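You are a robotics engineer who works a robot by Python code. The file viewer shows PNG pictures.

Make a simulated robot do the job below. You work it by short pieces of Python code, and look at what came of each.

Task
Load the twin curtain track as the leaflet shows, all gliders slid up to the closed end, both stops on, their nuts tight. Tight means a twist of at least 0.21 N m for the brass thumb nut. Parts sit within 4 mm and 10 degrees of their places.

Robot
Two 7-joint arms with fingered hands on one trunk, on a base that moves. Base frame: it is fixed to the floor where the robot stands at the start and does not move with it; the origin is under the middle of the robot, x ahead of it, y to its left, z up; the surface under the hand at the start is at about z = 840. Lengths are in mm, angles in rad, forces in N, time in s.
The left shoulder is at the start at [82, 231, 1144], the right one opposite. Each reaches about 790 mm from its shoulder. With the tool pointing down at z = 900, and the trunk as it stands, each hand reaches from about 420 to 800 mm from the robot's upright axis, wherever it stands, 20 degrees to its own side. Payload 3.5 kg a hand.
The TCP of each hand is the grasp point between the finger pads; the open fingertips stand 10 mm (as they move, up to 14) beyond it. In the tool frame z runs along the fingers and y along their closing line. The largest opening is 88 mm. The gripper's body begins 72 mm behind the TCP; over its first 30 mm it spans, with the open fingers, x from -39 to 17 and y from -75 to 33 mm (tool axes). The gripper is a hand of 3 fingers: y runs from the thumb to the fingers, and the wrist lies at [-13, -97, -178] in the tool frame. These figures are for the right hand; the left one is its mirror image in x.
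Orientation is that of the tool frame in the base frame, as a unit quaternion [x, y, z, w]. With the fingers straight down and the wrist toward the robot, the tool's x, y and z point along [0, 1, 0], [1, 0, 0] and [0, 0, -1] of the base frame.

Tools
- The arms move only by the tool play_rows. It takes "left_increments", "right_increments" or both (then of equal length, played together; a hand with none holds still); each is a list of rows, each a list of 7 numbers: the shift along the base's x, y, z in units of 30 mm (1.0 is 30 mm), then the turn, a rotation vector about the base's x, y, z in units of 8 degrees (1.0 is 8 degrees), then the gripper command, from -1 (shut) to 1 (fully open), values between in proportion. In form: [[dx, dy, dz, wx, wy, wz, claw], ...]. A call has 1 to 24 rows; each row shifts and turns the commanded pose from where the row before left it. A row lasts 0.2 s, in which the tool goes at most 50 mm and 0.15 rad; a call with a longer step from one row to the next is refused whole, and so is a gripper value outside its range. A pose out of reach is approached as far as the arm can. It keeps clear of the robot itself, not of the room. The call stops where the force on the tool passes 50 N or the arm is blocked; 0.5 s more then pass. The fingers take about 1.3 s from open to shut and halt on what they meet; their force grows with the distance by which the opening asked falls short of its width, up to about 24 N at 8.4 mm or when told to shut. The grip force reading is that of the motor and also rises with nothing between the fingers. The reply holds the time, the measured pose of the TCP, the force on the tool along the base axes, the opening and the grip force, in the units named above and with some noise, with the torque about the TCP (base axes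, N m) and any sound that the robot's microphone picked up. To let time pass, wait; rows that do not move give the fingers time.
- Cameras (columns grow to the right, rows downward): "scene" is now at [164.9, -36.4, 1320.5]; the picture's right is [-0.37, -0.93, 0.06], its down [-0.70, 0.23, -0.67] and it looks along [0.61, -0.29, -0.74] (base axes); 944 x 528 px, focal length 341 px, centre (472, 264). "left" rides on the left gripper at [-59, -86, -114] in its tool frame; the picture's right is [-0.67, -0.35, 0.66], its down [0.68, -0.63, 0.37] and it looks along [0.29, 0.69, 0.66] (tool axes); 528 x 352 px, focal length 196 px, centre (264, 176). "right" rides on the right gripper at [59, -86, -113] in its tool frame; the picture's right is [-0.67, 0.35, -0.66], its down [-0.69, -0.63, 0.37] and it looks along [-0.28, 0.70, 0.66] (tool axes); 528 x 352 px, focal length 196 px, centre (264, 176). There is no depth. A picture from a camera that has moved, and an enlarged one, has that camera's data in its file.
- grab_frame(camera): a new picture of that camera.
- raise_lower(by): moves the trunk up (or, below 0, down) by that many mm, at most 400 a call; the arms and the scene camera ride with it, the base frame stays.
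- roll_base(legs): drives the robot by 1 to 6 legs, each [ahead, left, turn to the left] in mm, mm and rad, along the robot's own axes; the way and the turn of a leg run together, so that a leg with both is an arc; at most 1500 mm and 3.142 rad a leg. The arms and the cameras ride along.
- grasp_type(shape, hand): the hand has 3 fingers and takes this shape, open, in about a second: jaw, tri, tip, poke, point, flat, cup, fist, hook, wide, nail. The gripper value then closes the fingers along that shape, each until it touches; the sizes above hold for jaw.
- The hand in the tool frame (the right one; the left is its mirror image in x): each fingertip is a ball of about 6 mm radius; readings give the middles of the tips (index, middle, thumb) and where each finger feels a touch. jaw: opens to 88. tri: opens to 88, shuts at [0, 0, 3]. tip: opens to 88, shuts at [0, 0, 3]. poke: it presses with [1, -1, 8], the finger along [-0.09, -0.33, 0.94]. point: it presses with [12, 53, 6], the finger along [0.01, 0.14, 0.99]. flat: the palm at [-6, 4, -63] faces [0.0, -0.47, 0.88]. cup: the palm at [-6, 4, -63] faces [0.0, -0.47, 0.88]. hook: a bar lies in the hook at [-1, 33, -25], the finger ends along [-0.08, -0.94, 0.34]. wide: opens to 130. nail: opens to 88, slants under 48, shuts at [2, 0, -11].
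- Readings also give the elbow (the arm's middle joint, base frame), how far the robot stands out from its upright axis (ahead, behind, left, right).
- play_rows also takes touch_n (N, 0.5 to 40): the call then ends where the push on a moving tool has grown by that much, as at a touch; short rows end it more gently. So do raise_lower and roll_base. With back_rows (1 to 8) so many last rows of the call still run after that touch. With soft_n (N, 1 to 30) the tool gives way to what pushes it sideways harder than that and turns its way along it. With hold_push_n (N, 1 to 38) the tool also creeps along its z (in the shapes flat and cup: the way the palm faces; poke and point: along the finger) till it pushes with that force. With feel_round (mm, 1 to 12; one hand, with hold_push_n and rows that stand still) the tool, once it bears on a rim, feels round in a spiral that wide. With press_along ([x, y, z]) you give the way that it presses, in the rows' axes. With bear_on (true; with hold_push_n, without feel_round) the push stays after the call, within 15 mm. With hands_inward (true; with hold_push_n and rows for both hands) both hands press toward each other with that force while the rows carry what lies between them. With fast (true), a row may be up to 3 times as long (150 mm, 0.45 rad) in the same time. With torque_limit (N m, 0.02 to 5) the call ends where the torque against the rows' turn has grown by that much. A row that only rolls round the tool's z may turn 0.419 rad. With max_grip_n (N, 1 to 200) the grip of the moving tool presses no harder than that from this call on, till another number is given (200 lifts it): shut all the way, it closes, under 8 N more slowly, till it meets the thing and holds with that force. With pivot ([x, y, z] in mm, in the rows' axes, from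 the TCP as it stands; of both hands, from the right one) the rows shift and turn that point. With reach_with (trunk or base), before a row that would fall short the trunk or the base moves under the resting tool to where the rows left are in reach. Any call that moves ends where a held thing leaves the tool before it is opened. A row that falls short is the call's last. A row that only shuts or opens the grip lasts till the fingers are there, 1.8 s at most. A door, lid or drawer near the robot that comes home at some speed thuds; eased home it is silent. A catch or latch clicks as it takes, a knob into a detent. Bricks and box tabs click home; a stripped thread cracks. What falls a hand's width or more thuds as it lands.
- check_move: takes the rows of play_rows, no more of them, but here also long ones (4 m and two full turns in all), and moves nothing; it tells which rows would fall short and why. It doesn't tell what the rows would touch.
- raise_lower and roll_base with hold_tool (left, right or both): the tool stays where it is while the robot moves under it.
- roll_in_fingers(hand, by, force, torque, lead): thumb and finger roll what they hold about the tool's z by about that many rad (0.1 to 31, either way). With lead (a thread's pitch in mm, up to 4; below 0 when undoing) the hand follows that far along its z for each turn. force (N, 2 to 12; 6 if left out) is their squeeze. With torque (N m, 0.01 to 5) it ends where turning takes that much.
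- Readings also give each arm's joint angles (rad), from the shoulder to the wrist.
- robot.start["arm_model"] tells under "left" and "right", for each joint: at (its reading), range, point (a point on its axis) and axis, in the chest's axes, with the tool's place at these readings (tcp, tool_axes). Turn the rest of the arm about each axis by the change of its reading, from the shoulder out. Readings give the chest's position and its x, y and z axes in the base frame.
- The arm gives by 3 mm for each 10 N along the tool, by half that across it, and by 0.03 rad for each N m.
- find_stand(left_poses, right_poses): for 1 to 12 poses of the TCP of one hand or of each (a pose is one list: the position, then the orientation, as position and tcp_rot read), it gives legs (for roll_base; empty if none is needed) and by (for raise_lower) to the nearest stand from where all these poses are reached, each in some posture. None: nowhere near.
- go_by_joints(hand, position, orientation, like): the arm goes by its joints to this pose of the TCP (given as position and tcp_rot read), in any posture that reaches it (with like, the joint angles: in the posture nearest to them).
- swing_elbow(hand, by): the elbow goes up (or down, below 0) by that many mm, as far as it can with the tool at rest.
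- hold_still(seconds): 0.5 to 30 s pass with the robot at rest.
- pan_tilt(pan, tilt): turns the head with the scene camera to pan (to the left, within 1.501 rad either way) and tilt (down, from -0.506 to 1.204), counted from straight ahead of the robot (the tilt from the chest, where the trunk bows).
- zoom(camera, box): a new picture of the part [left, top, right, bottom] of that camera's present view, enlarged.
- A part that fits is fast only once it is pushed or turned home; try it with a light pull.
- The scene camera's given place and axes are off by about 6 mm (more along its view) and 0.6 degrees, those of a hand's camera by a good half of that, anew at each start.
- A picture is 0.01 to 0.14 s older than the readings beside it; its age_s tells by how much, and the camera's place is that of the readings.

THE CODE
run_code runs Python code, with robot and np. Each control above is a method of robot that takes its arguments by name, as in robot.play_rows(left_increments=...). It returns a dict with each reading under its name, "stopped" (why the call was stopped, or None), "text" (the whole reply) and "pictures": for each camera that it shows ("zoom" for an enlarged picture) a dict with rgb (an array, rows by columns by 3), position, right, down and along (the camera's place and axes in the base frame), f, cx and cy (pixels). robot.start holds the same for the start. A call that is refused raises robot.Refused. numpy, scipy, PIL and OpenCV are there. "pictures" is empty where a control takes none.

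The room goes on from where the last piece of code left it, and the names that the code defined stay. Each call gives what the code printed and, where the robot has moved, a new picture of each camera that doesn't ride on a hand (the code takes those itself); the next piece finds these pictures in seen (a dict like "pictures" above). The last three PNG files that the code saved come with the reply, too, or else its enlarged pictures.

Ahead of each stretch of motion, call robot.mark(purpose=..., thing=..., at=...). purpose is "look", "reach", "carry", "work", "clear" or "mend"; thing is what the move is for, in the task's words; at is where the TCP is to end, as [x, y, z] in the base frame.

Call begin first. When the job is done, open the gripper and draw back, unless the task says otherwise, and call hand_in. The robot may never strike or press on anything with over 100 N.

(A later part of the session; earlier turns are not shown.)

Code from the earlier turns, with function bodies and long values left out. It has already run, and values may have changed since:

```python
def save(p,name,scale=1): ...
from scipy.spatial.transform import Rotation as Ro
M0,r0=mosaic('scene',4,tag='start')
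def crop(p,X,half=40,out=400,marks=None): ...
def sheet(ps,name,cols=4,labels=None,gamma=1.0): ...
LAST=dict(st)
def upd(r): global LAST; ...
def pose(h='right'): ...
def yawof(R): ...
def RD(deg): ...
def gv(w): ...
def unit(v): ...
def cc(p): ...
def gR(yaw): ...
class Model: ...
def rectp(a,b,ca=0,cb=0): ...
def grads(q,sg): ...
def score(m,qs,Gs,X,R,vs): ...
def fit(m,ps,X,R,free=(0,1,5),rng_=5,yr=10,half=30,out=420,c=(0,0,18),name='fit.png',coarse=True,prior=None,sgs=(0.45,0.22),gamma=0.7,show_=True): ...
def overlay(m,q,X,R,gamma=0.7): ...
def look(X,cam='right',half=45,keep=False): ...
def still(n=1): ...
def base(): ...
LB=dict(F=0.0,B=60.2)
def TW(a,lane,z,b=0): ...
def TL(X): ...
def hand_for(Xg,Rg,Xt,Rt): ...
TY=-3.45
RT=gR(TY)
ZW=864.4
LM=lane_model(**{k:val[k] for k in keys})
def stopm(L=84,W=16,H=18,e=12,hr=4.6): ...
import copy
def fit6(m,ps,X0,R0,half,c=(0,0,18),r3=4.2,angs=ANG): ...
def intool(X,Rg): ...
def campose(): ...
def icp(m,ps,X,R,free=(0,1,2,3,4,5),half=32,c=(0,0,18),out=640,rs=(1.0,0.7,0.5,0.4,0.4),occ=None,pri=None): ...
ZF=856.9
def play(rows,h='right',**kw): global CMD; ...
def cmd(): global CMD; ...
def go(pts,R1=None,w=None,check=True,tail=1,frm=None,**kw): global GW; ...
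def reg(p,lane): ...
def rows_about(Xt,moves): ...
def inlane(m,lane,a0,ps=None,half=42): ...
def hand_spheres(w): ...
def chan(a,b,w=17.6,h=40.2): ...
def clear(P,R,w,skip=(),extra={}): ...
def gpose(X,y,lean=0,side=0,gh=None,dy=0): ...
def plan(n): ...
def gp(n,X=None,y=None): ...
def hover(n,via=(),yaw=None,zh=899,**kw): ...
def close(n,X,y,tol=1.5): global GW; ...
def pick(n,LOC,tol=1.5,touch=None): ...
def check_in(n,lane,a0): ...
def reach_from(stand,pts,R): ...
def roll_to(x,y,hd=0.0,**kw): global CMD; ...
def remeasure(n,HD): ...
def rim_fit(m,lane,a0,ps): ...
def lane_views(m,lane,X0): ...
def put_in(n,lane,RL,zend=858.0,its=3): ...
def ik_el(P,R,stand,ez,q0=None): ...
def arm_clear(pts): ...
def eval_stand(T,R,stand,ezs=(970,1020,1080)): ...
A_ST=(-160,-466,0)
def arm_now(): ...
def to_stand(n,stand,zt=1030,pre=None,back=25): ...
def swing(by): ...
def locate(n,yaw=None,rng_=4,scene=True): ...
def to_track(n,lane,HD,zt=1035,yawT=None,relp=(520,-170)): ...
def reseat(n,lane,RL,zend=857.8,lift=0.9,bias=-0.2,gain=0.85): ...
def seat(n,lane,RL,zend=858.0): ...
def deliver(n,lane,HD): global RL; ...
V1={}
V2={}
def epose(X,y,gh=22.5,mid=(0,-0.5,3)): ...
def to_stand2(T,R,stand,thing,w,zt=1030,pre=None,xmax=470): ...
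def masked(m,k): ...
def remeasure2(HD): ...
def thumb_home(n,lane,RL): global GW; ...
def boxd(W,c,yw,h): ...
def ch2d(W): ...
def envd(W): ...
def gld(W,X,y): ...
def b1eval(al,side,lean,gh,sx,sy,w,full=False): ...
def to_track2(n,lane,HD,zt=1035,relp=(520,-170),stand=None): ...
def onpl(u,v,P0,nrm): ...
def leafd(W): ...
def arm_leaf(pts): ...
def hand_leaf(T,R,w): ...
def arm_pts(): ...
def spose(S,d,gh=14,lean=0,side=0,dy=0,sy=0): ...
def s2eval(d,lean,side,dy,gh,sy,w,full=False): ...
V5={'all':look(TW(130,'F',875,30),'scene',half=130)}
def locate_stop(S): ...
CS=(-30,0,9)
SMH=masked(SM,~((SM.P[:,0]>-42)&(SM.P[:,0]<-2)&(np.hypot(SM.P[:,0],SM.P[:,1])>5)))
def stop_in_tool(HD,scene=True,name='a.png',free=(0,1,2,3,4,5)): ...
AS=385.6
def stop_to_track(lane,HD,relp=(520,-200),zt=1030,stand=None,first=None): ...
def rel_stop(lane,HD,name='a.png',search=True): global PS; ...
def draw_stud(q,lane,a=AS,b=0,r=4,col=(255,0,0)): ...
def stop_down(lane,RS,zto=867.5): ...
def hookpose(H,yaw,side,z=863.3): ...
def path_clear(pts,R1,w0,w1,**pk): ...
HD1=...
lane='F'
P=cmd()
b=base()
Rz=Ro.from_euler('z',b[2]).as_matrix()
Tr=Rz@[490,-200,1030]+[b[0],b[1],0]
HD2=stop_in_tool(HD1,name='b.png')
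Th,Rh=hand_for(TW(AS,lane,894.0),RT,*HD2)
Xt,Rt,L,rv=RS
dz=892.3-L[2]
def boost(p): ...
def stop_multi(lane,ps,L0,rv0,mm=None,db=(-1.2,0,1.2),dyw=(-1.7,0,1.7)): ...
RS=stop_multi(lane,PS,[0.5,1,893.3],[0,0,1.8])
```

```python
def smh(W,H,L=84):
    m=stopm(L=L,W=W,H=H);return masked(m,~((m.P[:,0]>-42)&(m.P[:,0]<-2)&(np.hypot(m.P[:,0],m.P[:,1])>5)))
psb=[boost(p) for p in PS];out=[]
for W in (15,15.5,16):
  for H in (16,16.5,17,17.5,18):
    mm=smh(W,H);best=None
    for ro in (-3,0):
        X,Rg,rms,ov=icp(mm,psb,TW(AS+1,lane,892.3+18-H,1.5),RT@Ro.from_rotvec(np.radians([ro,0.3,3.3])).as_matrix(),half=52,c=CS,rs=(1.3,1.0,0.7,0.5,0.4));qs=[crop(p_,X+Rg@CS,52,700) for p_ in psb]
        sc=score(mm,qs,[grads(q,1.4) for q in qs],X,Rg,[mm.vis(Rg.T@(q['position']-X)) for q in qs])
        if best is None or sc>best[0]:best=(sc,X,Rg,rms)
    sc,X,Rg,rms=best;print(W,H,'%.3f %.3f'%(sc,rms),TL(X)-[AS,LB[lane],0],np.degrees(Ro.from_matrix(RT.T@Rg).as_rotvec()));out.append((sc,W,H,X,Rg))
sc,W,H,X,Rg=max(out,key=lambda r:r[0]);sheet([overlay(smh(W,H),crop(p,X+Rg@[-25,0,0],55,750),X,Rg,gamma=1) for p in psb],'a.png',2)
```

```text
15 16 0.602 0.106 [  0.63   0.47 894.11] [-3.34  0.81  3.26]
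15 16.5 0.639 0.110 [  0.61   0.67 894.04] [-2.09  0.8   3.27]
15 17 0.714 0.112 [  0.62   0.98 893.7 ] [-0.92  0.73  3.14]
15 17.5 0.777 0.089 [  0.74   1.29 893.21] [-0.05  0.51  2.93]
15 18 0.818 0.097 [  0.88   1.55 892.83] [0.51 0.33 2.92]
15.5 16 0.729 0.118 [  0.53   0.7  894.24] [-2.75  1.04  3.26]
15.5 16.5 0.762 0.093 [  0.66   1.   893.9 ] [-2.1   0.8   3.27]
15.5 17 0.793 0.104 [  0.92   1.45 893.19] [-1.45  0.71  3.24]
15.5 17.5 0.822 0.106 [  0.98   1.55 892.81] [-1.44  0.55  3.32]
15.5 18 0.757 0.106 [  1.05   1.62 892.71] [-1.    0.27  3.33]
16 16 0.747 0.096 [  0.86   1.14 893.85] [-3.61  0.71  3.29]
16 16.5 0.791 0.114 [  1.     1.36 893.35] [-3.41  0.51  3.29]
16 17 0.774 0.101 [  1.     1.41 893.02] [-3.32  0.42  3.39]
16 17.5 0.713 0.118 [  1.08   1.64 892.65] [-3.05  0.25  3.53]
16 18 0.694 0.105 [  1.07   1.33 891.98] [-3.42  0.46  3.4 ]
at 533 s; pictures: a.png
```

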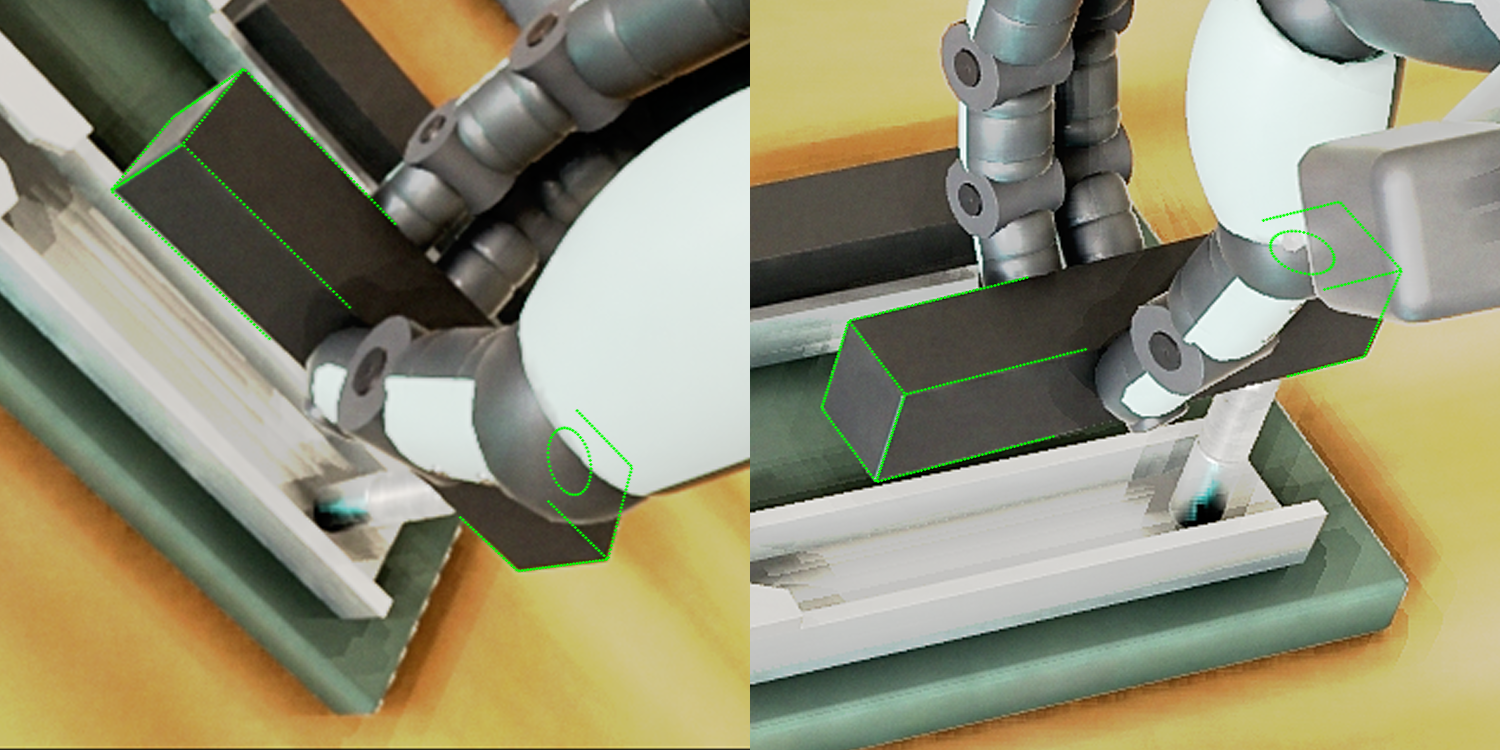

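```python
SMH=smh(15.3,17.7)
L=np.array([0.9,1.5,892.8]);rv=np.array([-0.5,0.4,2.9]);Xt,Rt=intool(X,Rg)
mv=[([-L[0],-L[1],-0.8],-rv),([0,0,-1.5],[0,0,0]),([0,0,-2],[0,0,0])]+[([0,0,-3.6],[0,0,0])]*6
r=play(rows_about(Xt,mv)+still(1),touch_n=3.5)
RS=rel_stop(lane,(Xt,Rt))
```

```text
in tool [-34.54  -0.58  15.94] [-1.5   1.34 -1.09]
t 535.1 stop: - | P [ 324.9 -829.4  880.6] yaw -1.5 tilt [ 0.5 -1. ] F [0.8, 0.3, -0.4] w 10.9 g 9.8
   > right_touch: [[5.2, 7.8, 2.4], [-8.6, 7.7, 3.2], [0.5, -8.5, 1.5]]
lane shift hand [-0.23  0.35] scene [0.34 0.09] | hole da,b,z [ -0.24  -0.31 866.88] rot [-0.15  0.11  0.4 ] score 0.22 rms 0.09
    in tool [-35.22  -1.07  14.31] [-0.66  1.07 -1.59]
at 535 s; pictures: scene, a.png
```

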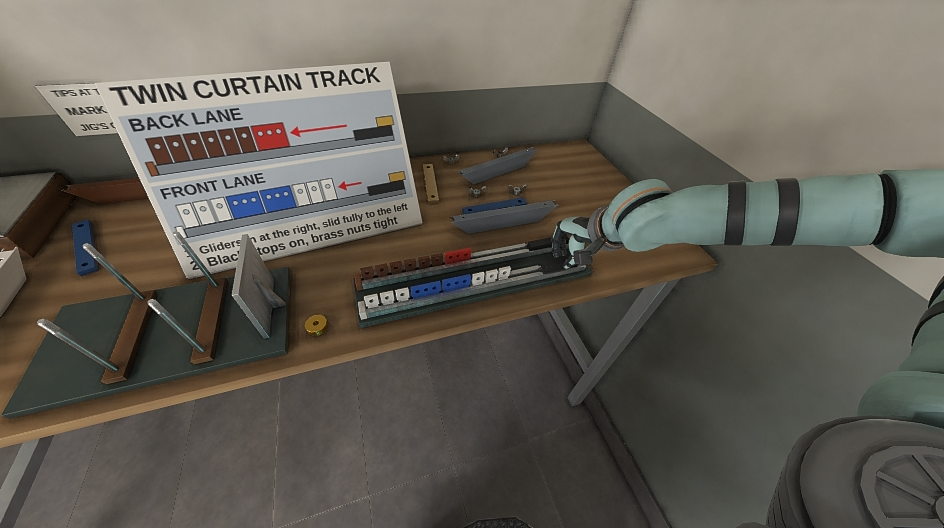

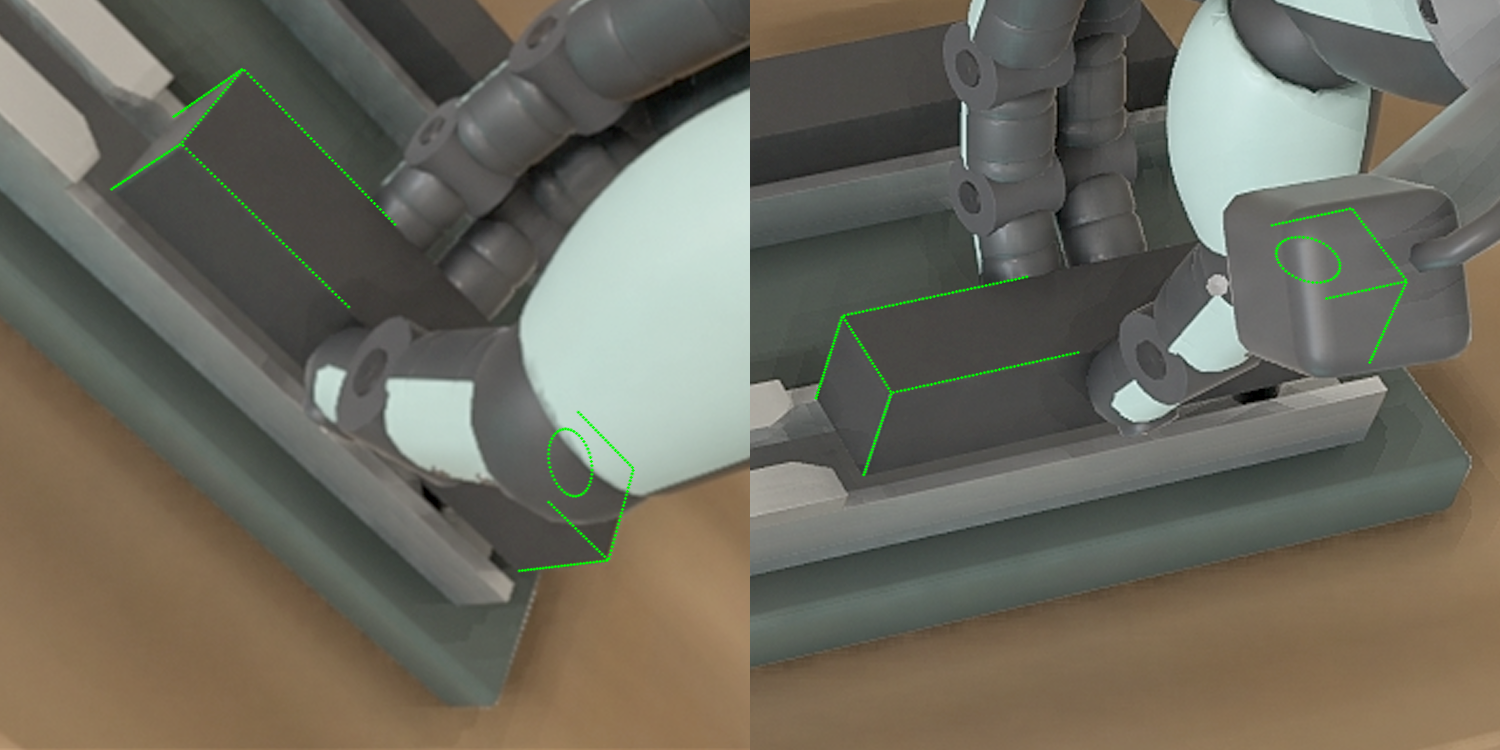

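```python
Xt,Rt,L,rv=RS
r=play(rows_about(Xt,[([0,0.15,-1.2],[0,0,-0.45])]+[([0,0,-2.05],[0,0,0])]*4)+still(1),touch_n=4)
RS=rel_stop(lane,(Xt,Rt))
```

```text
t 536.8 stop: - | P [ 326.  -829.4  873.1] yaw -2.1 tilt [ 0.5 -1. ] F [0.1, 0.8, 0.3] w 10.6 g 10.4
   > right_touch: [[6.0, 7.9, 3.0], [-9.2, 7.1, 5.1], [-0.8, -8.6, 3.1]]
lane shift hand [0.04 0.7 ] scene [0.35 0.18] | hole da,b,z [ -0.93   0.64 856.87] rot [-0.09  1.12  1.52] score 0.21 rms 0.10
    in tool [-34.56  -0.83  16.81] [-0.58  2.08  0.17]
at 537 s; pictures: scene, a.png
```

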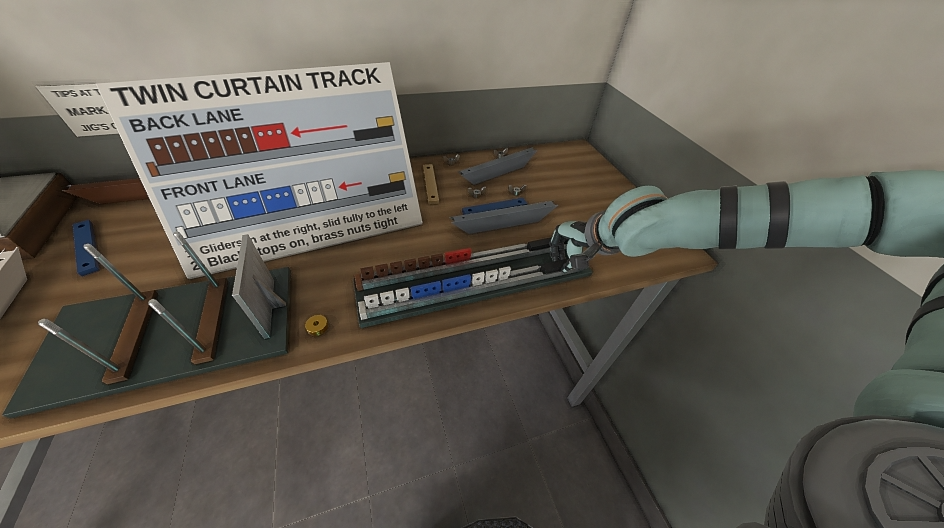

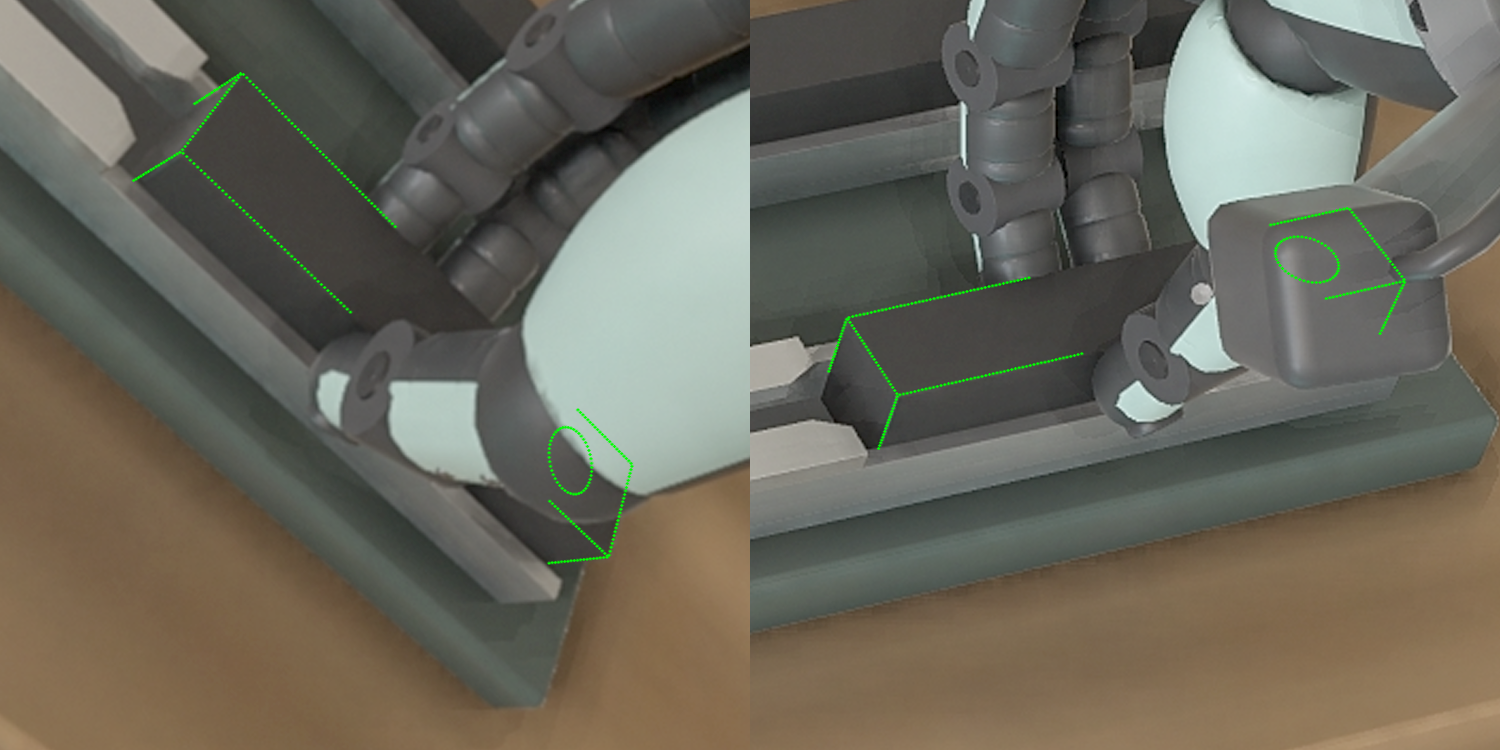

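```python
def nutm(Rc=16,H=16,hr=4.3):
    t=np.radians(15+30*np.arange(12));return Model([(np.c_[Rc*np.cos(t),Rc*np.sin(t)],0,H)],[([0,0,H],[1,0,0],[0,1,0],hr)])
pn2=look([348.8,-403.7,850.],'scene',half=40)
sets={'n1':([V1['n1'][0],V2['n1'][0],V5['n1']],np.array([432.4,113,841.])),'n2':([pn2],np.array([348.8,-403.7,841.]))}
NM=nutm();ov=[];NP={}
for k,(ps,X0) in sets.items():
  for p in ps:
    best=max((fit(NM,[p],X0,gR(y),rng_=3,yr=4,half=26,c=(0,0,8),show_=False,out=450) for y in (-10,0,10)),key=lambda o:o[2]);X,R,sc,o=best;ov+=o;print(k,X,yawof(R),sc);NP.setdefault(k,[]).append((p,X,R))
sheet(ov,'a.png',4)
```

```text
n1 [433.32 113.35 841.  ] -18.378202629212694 0.4420185812440283
n1 [434.15 113.3  841.  ] 11.577374222476253 0.35667373532626523
n1 [433.19 113.   841.  ] 11.950000962977327 0.46345525827879064
n2 [ 349.03 -404.07  841.  ] -13.647291942713737 0.39251809011264266
at 537 s; pictures: a.png
```

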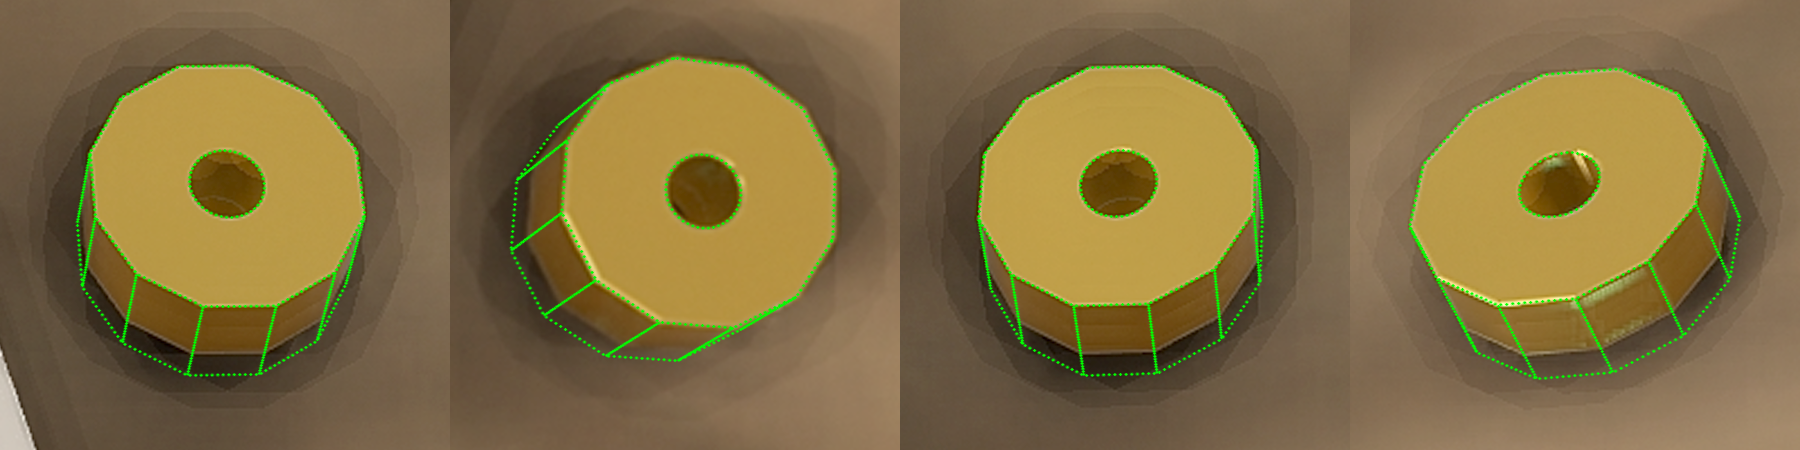

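```python
def nutm(Rc=16,H=16,hr=4.3,z0=5):
    t=np.radians(15+30*np.arange(12));return Model([(np.c_[Rc*np.cos(t),Rc*np.sin(t)],z0,H)],[([0,0,H],[1,0,0],[0,1,0],hr)])
for z0 in (4,4.5,5,5.5,6):
  for Rc in (15.8,16,16.2):
    m=nutm(Rc,z0=z0);s=0
    for p,X,R in NP['n1']+NP['n2']:
        X,R,rms,o=icp(m,[p],X,R,free=(0,1,5),half=26,c=(0,0,10),rs=(0.5,0.4));q=crop(p,X+[0,0,10],26,500);s+=score(m,[q],[grads(q,1.5)],X,R,[m.vis(R.T@(q['position']-X))])
    print(z0,Rc,'%.3f'%(s/4),end=' | ')
  print()
X=np.array([349,-404,848.])
vs=[crop(look(X,'left',half=40),X,30,600),crop(cc(M0),X,30,600),crop(pn2,X,30,600)]
sheet(vs,'a.png',3,gamma=0.5)
```

```text
4 15.8 0.420 | 4 16 0.479 | 4 16.2 0.436 | 
4.5 15.8 0.434 | 4.5 16 0.527 | 4.5 16.2 0.447 | 
5 15.8 0.436 | 5 16 0.552 | 5 16.2 0.499 | 
5.5 15.8 0.406 | 5.5 16 0.514 | 5.5 16.2 0.510 | 
6 15.8 0.388 | 6 16 0.508 | 6 16.2 0.477 |
at 537 s; pictures: a.png
```

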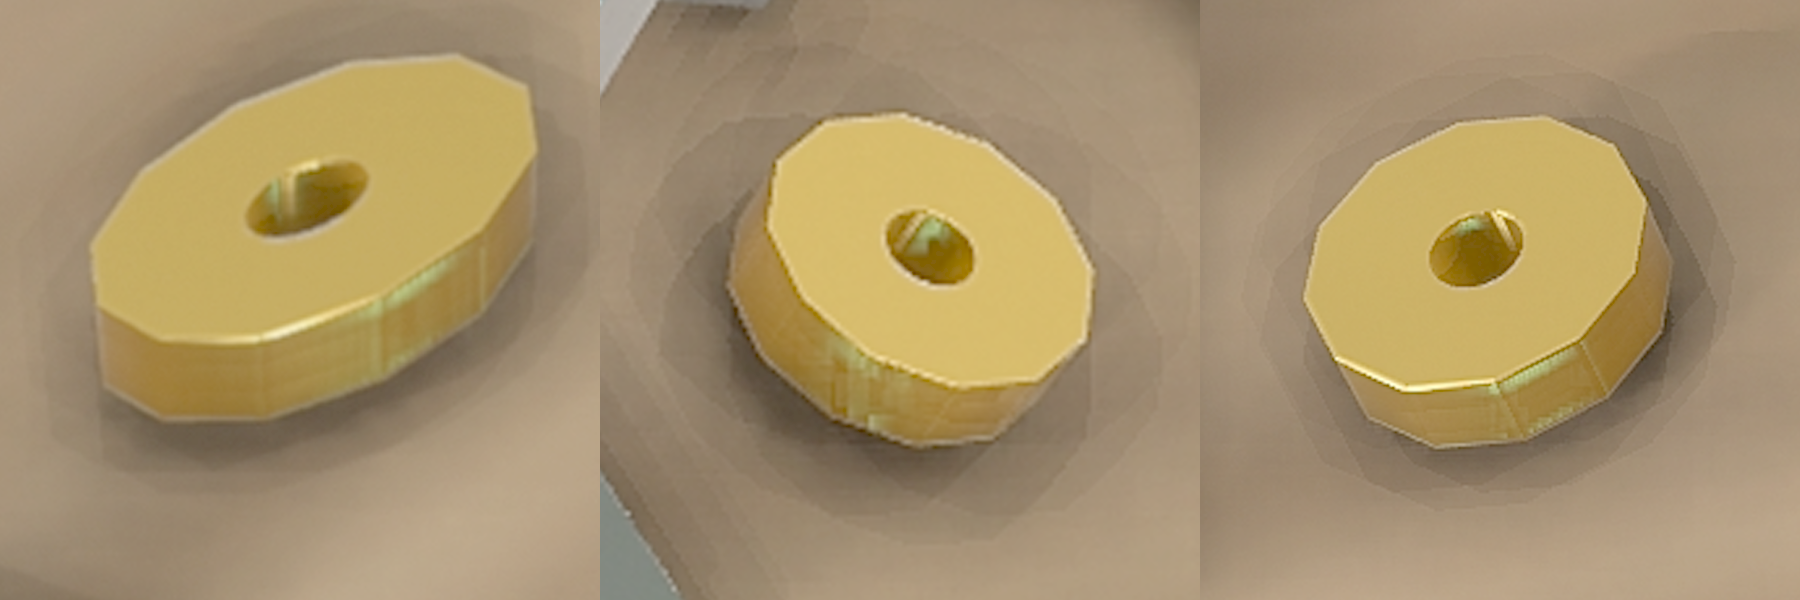

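```python
NM=nutm();N2=(np.array([349.0,-404.0,841.]),16.4);N1=(np.array([433.3,113.1,841.]),11.7)
def npose(N,gh=10.8):
    R=RD(N[1]);return N[0]+[0,0,gh]-R@np.array([0.1,-0.5,3.0]),R
T,R=npose(N2);print(T,clear(np.r_[T[:2],925],R,88,skip=('table',)),clear(T,R,42,skip=('table',)),eval_stand(T,R,(-163,-464,0),ezs=(1080,1150)))
robot.mark(purpose='clear',thing='black stop',at=(cmd()+[0,0,50]).tolist())
GW=gv(24);play(still(1))
robot.mark(purpose='reach',thing='brass thumb nut',at=T.tolist())
go([cmd()+[0,0,75],np.r_[T[:2],935]],R,w=60,rad=45,rs=(0.25,1),tail=0,acc=11,vmax=44,gs=(0.4,1))
r=upd(robot.grasp_type(shape='tip',hand='right'));GW=1.0;print(r['right_fingertips'],r['right_joint angles'],arm_now())
X=TW(355,'F',870,30);V5['s2']=look(X,'scene',half=65);save(crop(V5['s2'],X,62,800),'b.png')
```

```text
[ 349.51 -403.95  854.8 ] (36.3, 'plate', 13) (40.6, 'plate', 13) ez1079: e0 m0.83 q4 1.7 (100, 'plate') | ez1150: e0 m0.83 q4 1.7 (100, 'plate')
t 537.9 stop: - | P [ 325.9 -829.7  872.6] yaw -2.1 tilt [ 0.2 -0.9] F [-0.1, -0.8, -0.8] w 23.7 g 0.1
   > right_mean force: [0.33, 0.0, 0.29]
t 542.0 stop: - | P [ 348.8 -401.8  936. ] yaw 16.1 tilt [ 0.3 -0. ] F [0.2, 0.5, 0.4] w 60.8 g 0.1
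   err [-0.71  2.15  1.  ] rows 16 elbow [222.9, -722.4, 1174.1]
[[0.7, 49.2, 2.0], [-7.1, -3.4, -37.1], [0.5, -49.9, 1.6]] [1.841, 0.565, -1.503, 1.763, 1.435, -1.44, 1.885] (151, 'plate')
at 543 s; pictures: scene, b.png
```

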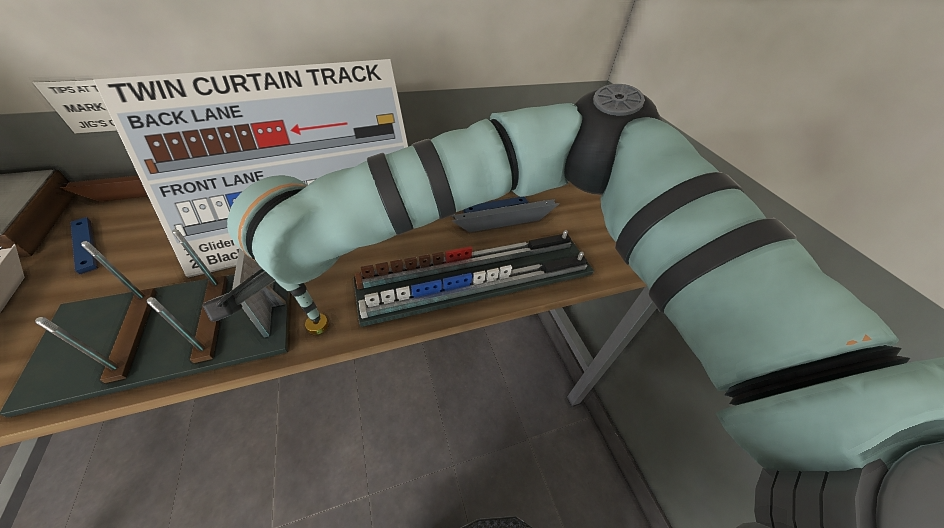

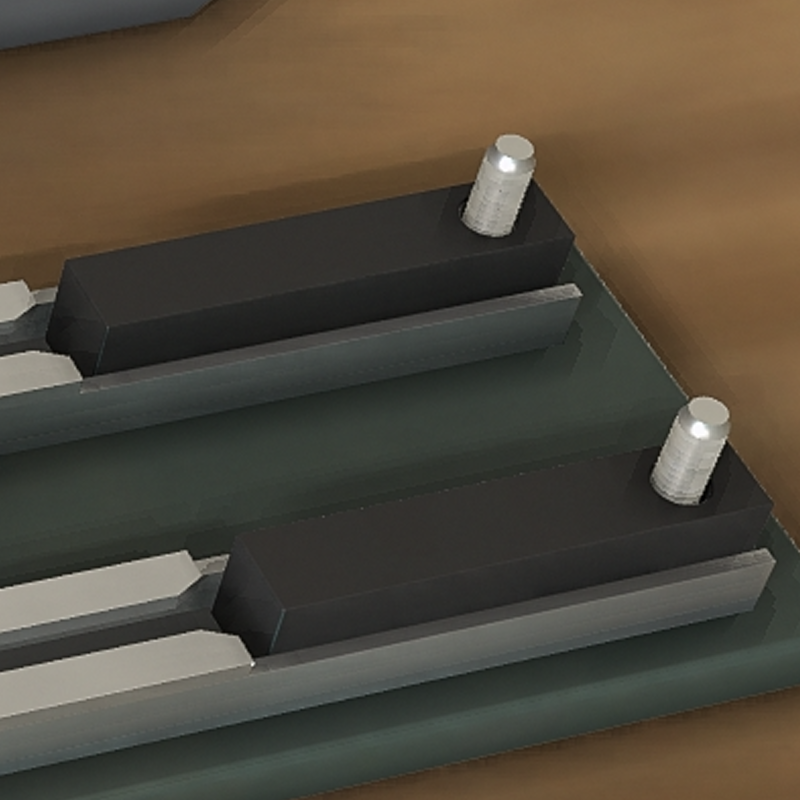

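```python
CN=(0,0,11)
def locate_nut(N):
    X0,y0=N;p=look(X0+CN,half=32);X,R,sc,o=fit(NM,[p],X0,gR(y0),rng_=3,yr=4,half=26,c=CN,show_=False);X,R,rms,o=icp(NM,[p],X,R,free=(0,1,5),half=26,c=CN)
    K,Rk,_=campose();print('nut',X,'%.1f %.2f'%(yawof(R),sc),'from cmd',X+cmd()-K,'in tool',Rk.T@(X+[0,0,10.8]-K));return X,yawof(R),o
X,y,o=locate_nut(N2)
N2=((N2[0]+X)/2,(N2[1]+y)/2);T,R=npose(N2)
r=go([np.r_[T[:2],900],T],R,w=41,rad=15,rs=(0,0.5),vmax=18,acc=6,gs=(0,0.5),tail=1);print(LAST['right_fingertips'])
X,y,o2=locate_nut(N2);sheet(o+o2+[crop(look(X+CN,'scene',half=30),X+CN,30,500)],'a.png',3)
```

```text
nut [ 349.64 -403.87  841.  ] 16.6 0.42 from cmd [ 349.75 -404.9   840.34] in tool [-0.75 -0.52 83.86]
t 548.1 stop: - | P [ 349.7 -403.2  856.1] yaw 16.7 tilt [ 0.3 -0. ] F [-1.0, -0.4, -0.2] w 40.7 g 0.1
   err [-0.13  0.69  1.3 ] rows 8 elbow [227.6, -720.0, 1120.2]
[[-0.6, 26.1, 3.2], [-6.7, -2.8, -40.4], [0.7, -26.6, 2.7]]
nut [ 347.94 -404.02  841.  ] 16.7 0.33 from cmd [ 349.34 -404.61  839.88] in tool [-0.54 -0.69  4.12]
at 548 s; pictures: scene, a.png
```

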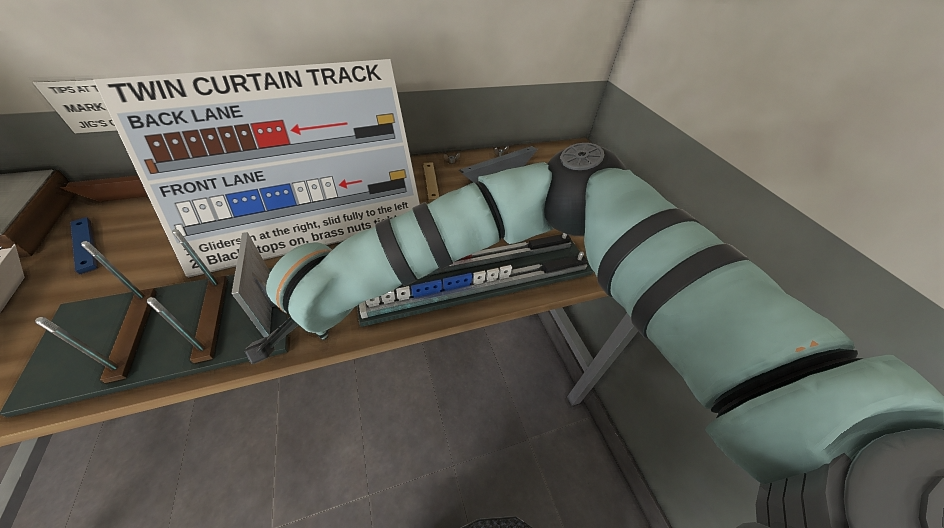

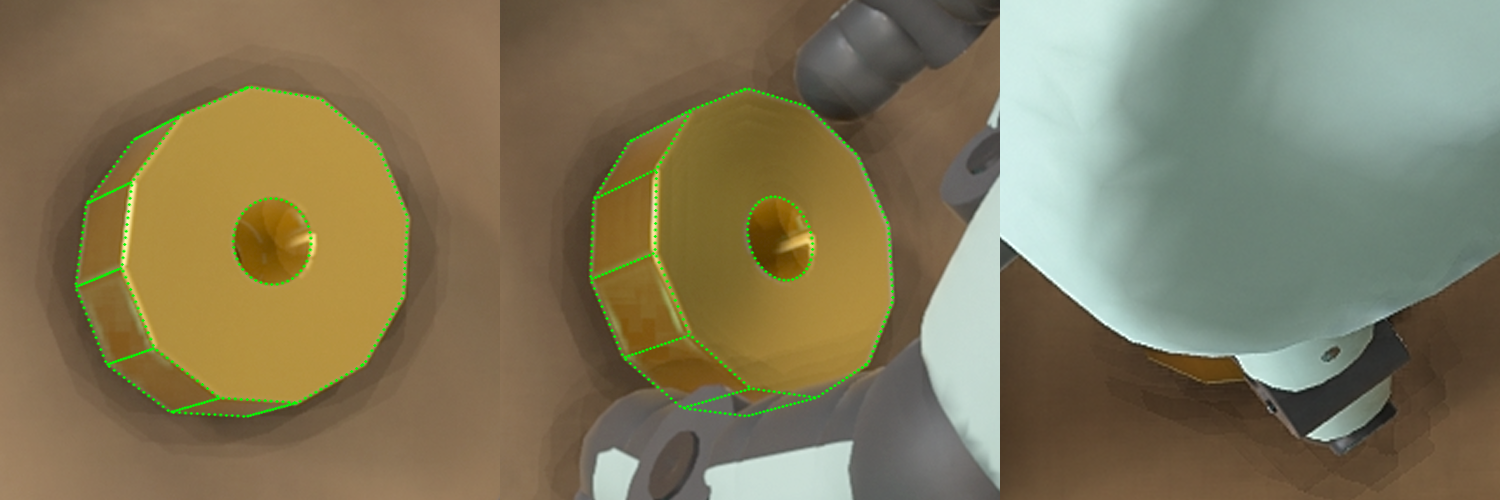

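```python
GW=-1.0;play(still(1),max_grip_n=8);print(LAST['right_fingertips'])
NMH=masked(NM,NM.P[:,1]>-12.5)
def nut_in_tool(HD,name='b.png'):
    K,Rk,_=campose();X0=K+Rk@HD[0];R0=Rk@HD[1];ps=[look(X0+R0@CN,half=32)]
    X,Rg,sc,ov=fit6(NMH,ps,X0,R0,26,CN,r3=2,angs=[(a,p_,b) for a in(-4,0,4) for p_ in (-5,0,5) for b in (-5,0,5)]);X,Rg,rms,ov=icp(NMH,ps,X,Rg,half=26,c=CN);sheet(ov,name,1)
    Xt=Rk.T@(X-K);Rt=Rk.T@Rg;print('nut in tool',Xt,np.degrees(Ro.from_matrix(np.diag([-1,1,-1.])@Rt).as_rotvec()),'score %.2f'%sc);return Xt,Rt
HDn=nut_in_tool((np.array([-0.3,-0.4,14.7]),np.diag([-1,1,-1.])),'a.png')
for yw in (-30,0,16,45,70): print(yw,eval_stand(TW(AS,'B',895),RD(yw),(-163,-464,0),ezs=(1080,1150)))
```

```text
t 549.6 stop: - | P [ 349.7 -403.1  856.1] yaw 16.7 tilt [ 0.3 -0. ] F [0.3, 0.3, -0.5] w 28.0 g 7.9
   > right_mean force: [-0.15, -0.23, 0.16]
   > right_touch: [[0.1, 16.2, 2.8], -, [1.1, -15.6, 2.5]]
[[-0.4, 19.3, 2.9], [-7.2, -3.2, -44.8], [-0.2, -19.7, 1.7]]
nut in tool [-0.07 -0.3  14.72] [-0.05 -0.8  -2.41] score 0.35
-30 ez1079: e0 m0.68 q4 1.8 (176, 'table') | ez1149: e0 m0.66 q4 1.8 (176, 'table')
0 ez1079: e0 m0.75 q4 1.8 (176, 'table') | ez1149: e0 m0.73 q4 1.8 (176, 'table')
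16 ez1080: e0 m0.84 q4 1.7 (176, 'table') | ez1149: e0 m0.82 q4 1.7 (176, 'table')
45 ez1080: e0 m0.69 q4 1.4 (176, 'table') | ez1150: e0 m0.40 q4 1.5 (176, 'table')
70 ez1080: e0 m0.37 q4 1.2 (170, 'greyR') | ez1150: e0 m0.01 q4 1.2 (170, 'greyR')
at 550 s; pictures: scene, a.png
```

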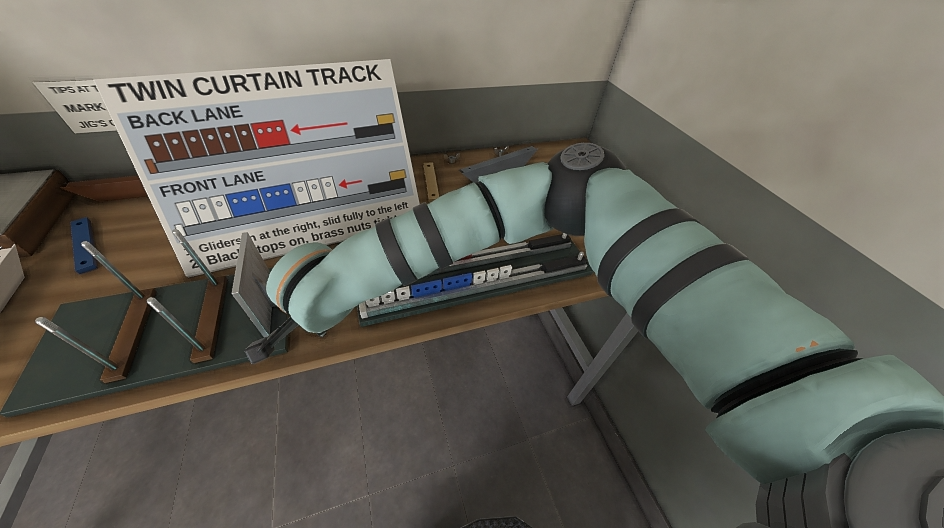

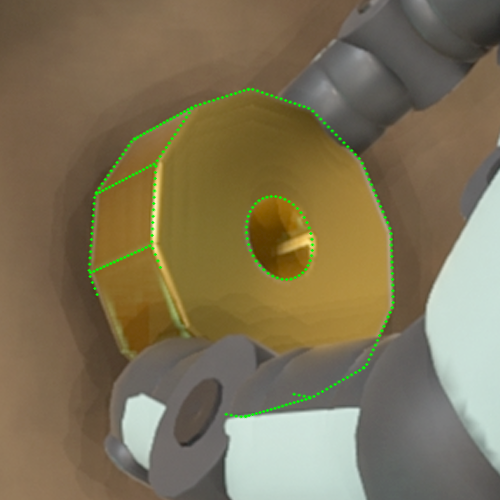

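```python
SMT=stopm(L=83.6,W=15.3,H=17.7);SMT=masked(SMT,(SMT.P[:,2]>9)&(np.hypot(SMT.P[:,0],SMT.P[:,1])>5))
STP={};ov=[]
for l in 'BF':
    q,d,o=reg(V5['s2'],l);p=dict(V5['s2']);p['position']=p['position']-RT@d
    X,Rg,rms,o=icp(SMT,[boost(p)],TW(AS,l,ZF),RT,free=(0,1,5),half=52,c=CS,rs=(1.3,1,0.7,0.5,0.4));STP[l]=(X,Rg);print(l,d,TL(X)-[AS,LB[l],0],yawof(Rg)-TY,rms)
    ov.append(draw_stud(overlay(SMT,crop(p,TW(362,l,868),48,700),X,Rg,gamma=1),l))
sheet(ov,'a.png',2)
```

```text
B [ 0.34 -0.12  0.  ] [ -0.49   0.13 856.9 ] 0.4681077885304381 0.1346612248947687
F [0.3  0.13 0.  ] [  0.25  -0.33 856.9 ] 0.19459319631152372 0.08628757245372817
at 550 s; pictures: a.png
```

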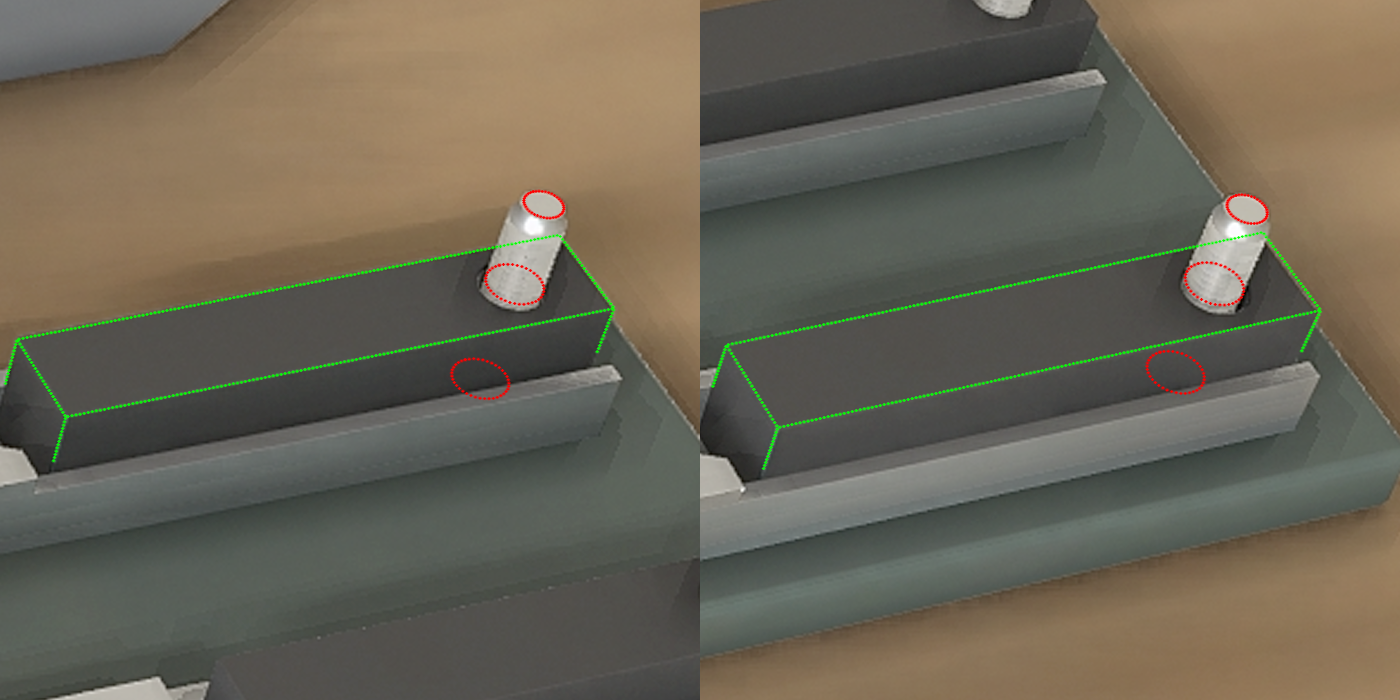

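```python
def landmark(l):
    X,Rg=STP[l];o=TL(X)-[0,LB[l],0];Rl=RT.T@Rg;poly=[(o+Rl@[x,y,0])[:2] for x,y in rectp(83.6,15.3,12-41.8,0)]
    k=np.abs(LM.P[:,1]).max();zw=ZW;zb=LM.P[:,2].min()
    m=Model([(poly,ZF,ZF+17.7),(rectp(90,2.4,355,-k+1.2),zb,zw),(rectp(90,2.4,355,k-1.2),zb,zw)],step=0.7)
    return masked(m,(m.P[:,0]>335)&((m.P[:,2]>ZW-0.5)|(m.P[:,1]<-k+0.1)))
LK={l:landmark(l) for l in 'BF'}
def reg2(p,l):
    X0=TW(0,l,0);hand=p['cam']=='right';c=(375,0,868)
    X,R,sc,ov=fit(LK[l],[p],X0,RT,free=(0,1),half=40,out=700,c=c,coarse=True,rng_=3.5 if hand else 1.4,yr=0,sgs=(0.4,),show_=False)
    X,R,rms,ov=icp(LK[l],[p],X,RT,free=(0,1),half=40,c=c,out=800,rs=(0.7,0.5))
    q=dict(p);q['position']=p['position']-(X-X0);return q,RT.T@(X-X0)
def rel_nut(l,HD,angs=None):
    global PS
    P,R=pose();X0=P+R@HD[0];R0=R@HD[1];ps=[];ds=[]
    for cam in ('right','scene'):
        q,d=reg2(look(TW(378,l,884),cam,half=45),l);ps.append(q);ds.append(d[:2])
    PS=ps;X,Rg,sc,ov=fit6(NMH,ps,X0,R0,26,CN,r3=3,angs=angs or [(a,p_,b) for a in(-4,0,4) for p_ in (-5,0,5) for b in (-5,0,5)]);X,Rg,rms,ov=icp(NMH,ps,X,Rg,half=26,c=CN)
    sheet([draw_stud(overlay(LK[l],overlay(NM,crop(p,TW(AS-4,l,888),36,750),X,Rg,gamma=1),TW(0,l,0),RT,gamma=1),l) for p in ps],'a.png',2)
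    L=TL(X)-[AS,LB[l],0];ax=RT.T@Rg[:,2];rv=np.degrees(np.array([-ax[1],ax[0],0]))
    print('shift hand',ds[0],'scene',ds[1],'| hub da,b,z',L,'tilt',rv[:2],'yaw %.1f score %.2f rms %.2f'%(yawof(Rg),sc,rms))
    return (*intool(X,Rg),L,rv)
lane='B';R=RD(22);Th=TW(AS,lane,894)-R@HDn[0]
robot.mark(purpose='carry',thing='brass thumb nut to the back stud',at=(Th-[0,0,5]).tolist())
P=cmd();go([np.r_[P[:2],950],np.r_[Th[:2],955],Th],R,rad=45,rs=(0.2,0.85),vmax=42,acc=9,tail=1)
RN=rel_nut(lane,HDn)
```

```text
t 554.6 stop: - | P [ 383.6 -868.4  911.4] yaw 21.6 tilt [-0.2 -0.1] F [-0.1, 0.4, -0.4] w 28.3 g 8.2
   > right_touch: [[0.1, 14.7, 3.2], -, [-0.6, -16.6, 1.7]]
   err [-0.08  0.12  2.68] rows 19 elbow [29.4, -979.1, 1175.7]
shift hand [-2.58  0.02] scene [0.06 0.07] | hub da,b,z [  3.21   2.28 891.51] tilt [ 0.76 -0.23] yaw 18.6 score 0.32 rms 0.10
    in tool [-4.08  0.54 19.89] [ 0.86 -0.48 -3.05]
at 555 s; pictures: scene, a.png
```

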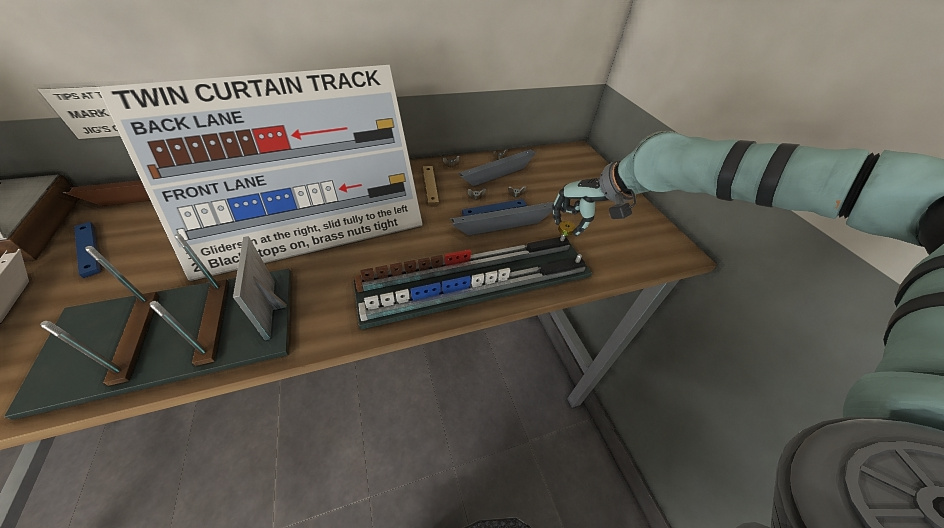

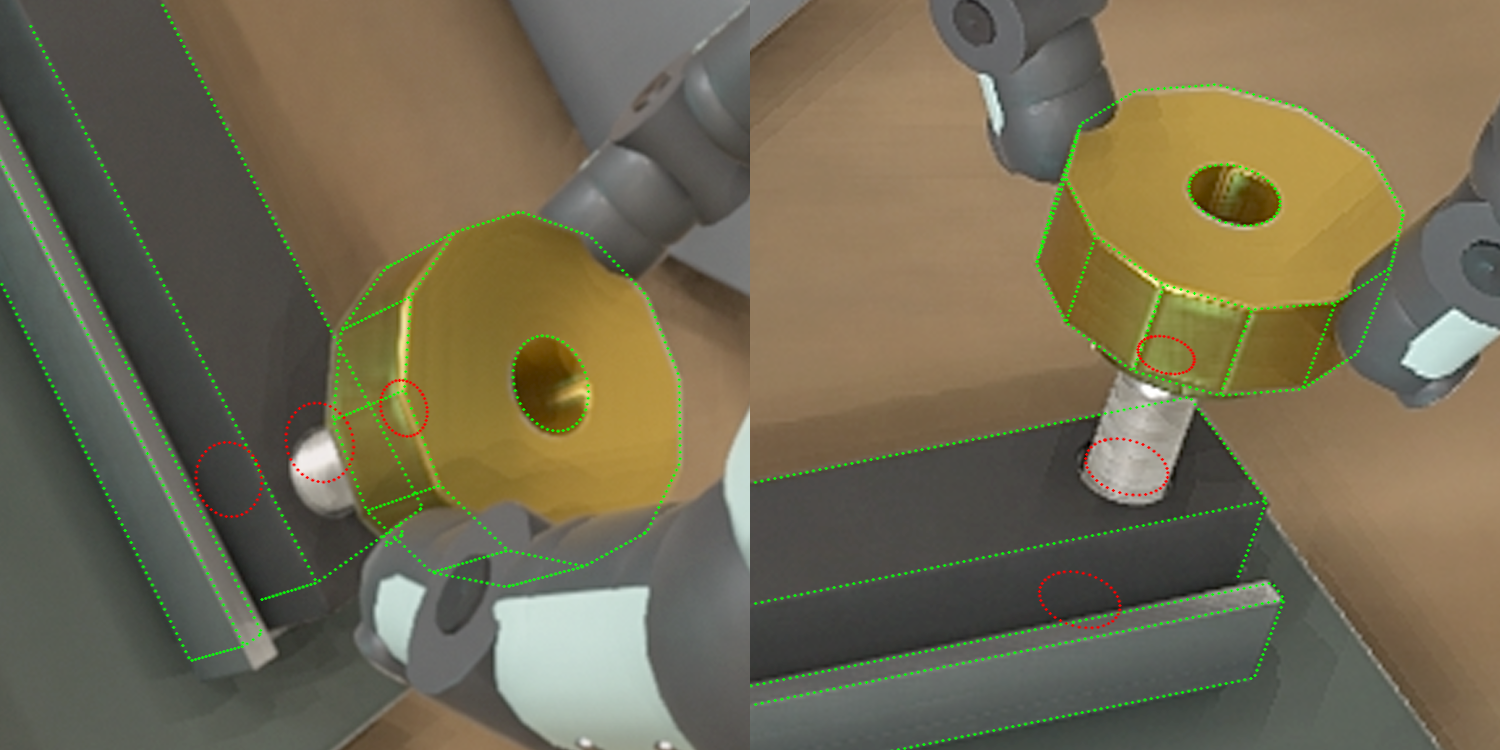

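```python
def stud_sil(l,cam,z0=875.3,z1=885):
    A=np.array([AS,0,0.]);v=RT.T@(cam-TW(AS,l,880));v[2]=0;v=unit(v);s=np.array([-v[1],v[0],0]);P=[];T=[]
    for sg in(-1,1):
        for z in np.arange(z0,z1,0.35):P.append(A+sg*4.1*s+[0,0,z]);T.append([0,0,1.])
    for t in np.linspace(-1.4,1.4,30):P.append(A+4.1*(np.cos(t)*v+np.sin(t)*s)+[0,0,874.5]);T.append(-np.sin(t)*v+np.cos(t)*s)
    return np.array(P),np.array(T)
def reg2(p,l,nutz=None):
    X0=TW(0,l,0);c=np.array([380,0,870.]);m=LK[l];v=m.vis(RT.T@(p['position']-X0));P,T=m.P[v],m.T[v];cross=np.abs(T[:,0])<0.5
    Ps,Ts=stud_sil(l,p['position'],z1=879)
    mm=copy.copy(m);mm.planes=[];mm.P=np.vstack([P[~cross][::2],P[cross],P[cross],Ps]);mm.T=np.vstack([T[~cross][::2],T[cross],T[cross],Ts])
    X,R,sc,ov=fit(mm,[p],X0,RT,free=(0,1),half=36,out=700,c=c,coarse=True,rng_=3.5 if p['cam']=='right' else 1.4,yr=0,sgs=(0.4,0.25),show_=False)
    q=dict(p);q['position']=p['position']-(X-X0);return q,RT.T@(X-X0)
RN=rel_nut(lane,HDn)
```

```text
shift hand [0.12 0.31] scene [0.18 0.16] | hub da,b,z [  0.45  -1.17 894.67] tilt [-0.43 -0.3 ] yaw 18.2 score 0.31 rms 0.08
    in tool [-0.11 -1.44 16.74] [-0.26 -0.07 -3.37]
at 555 s; pictures: a.png
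```

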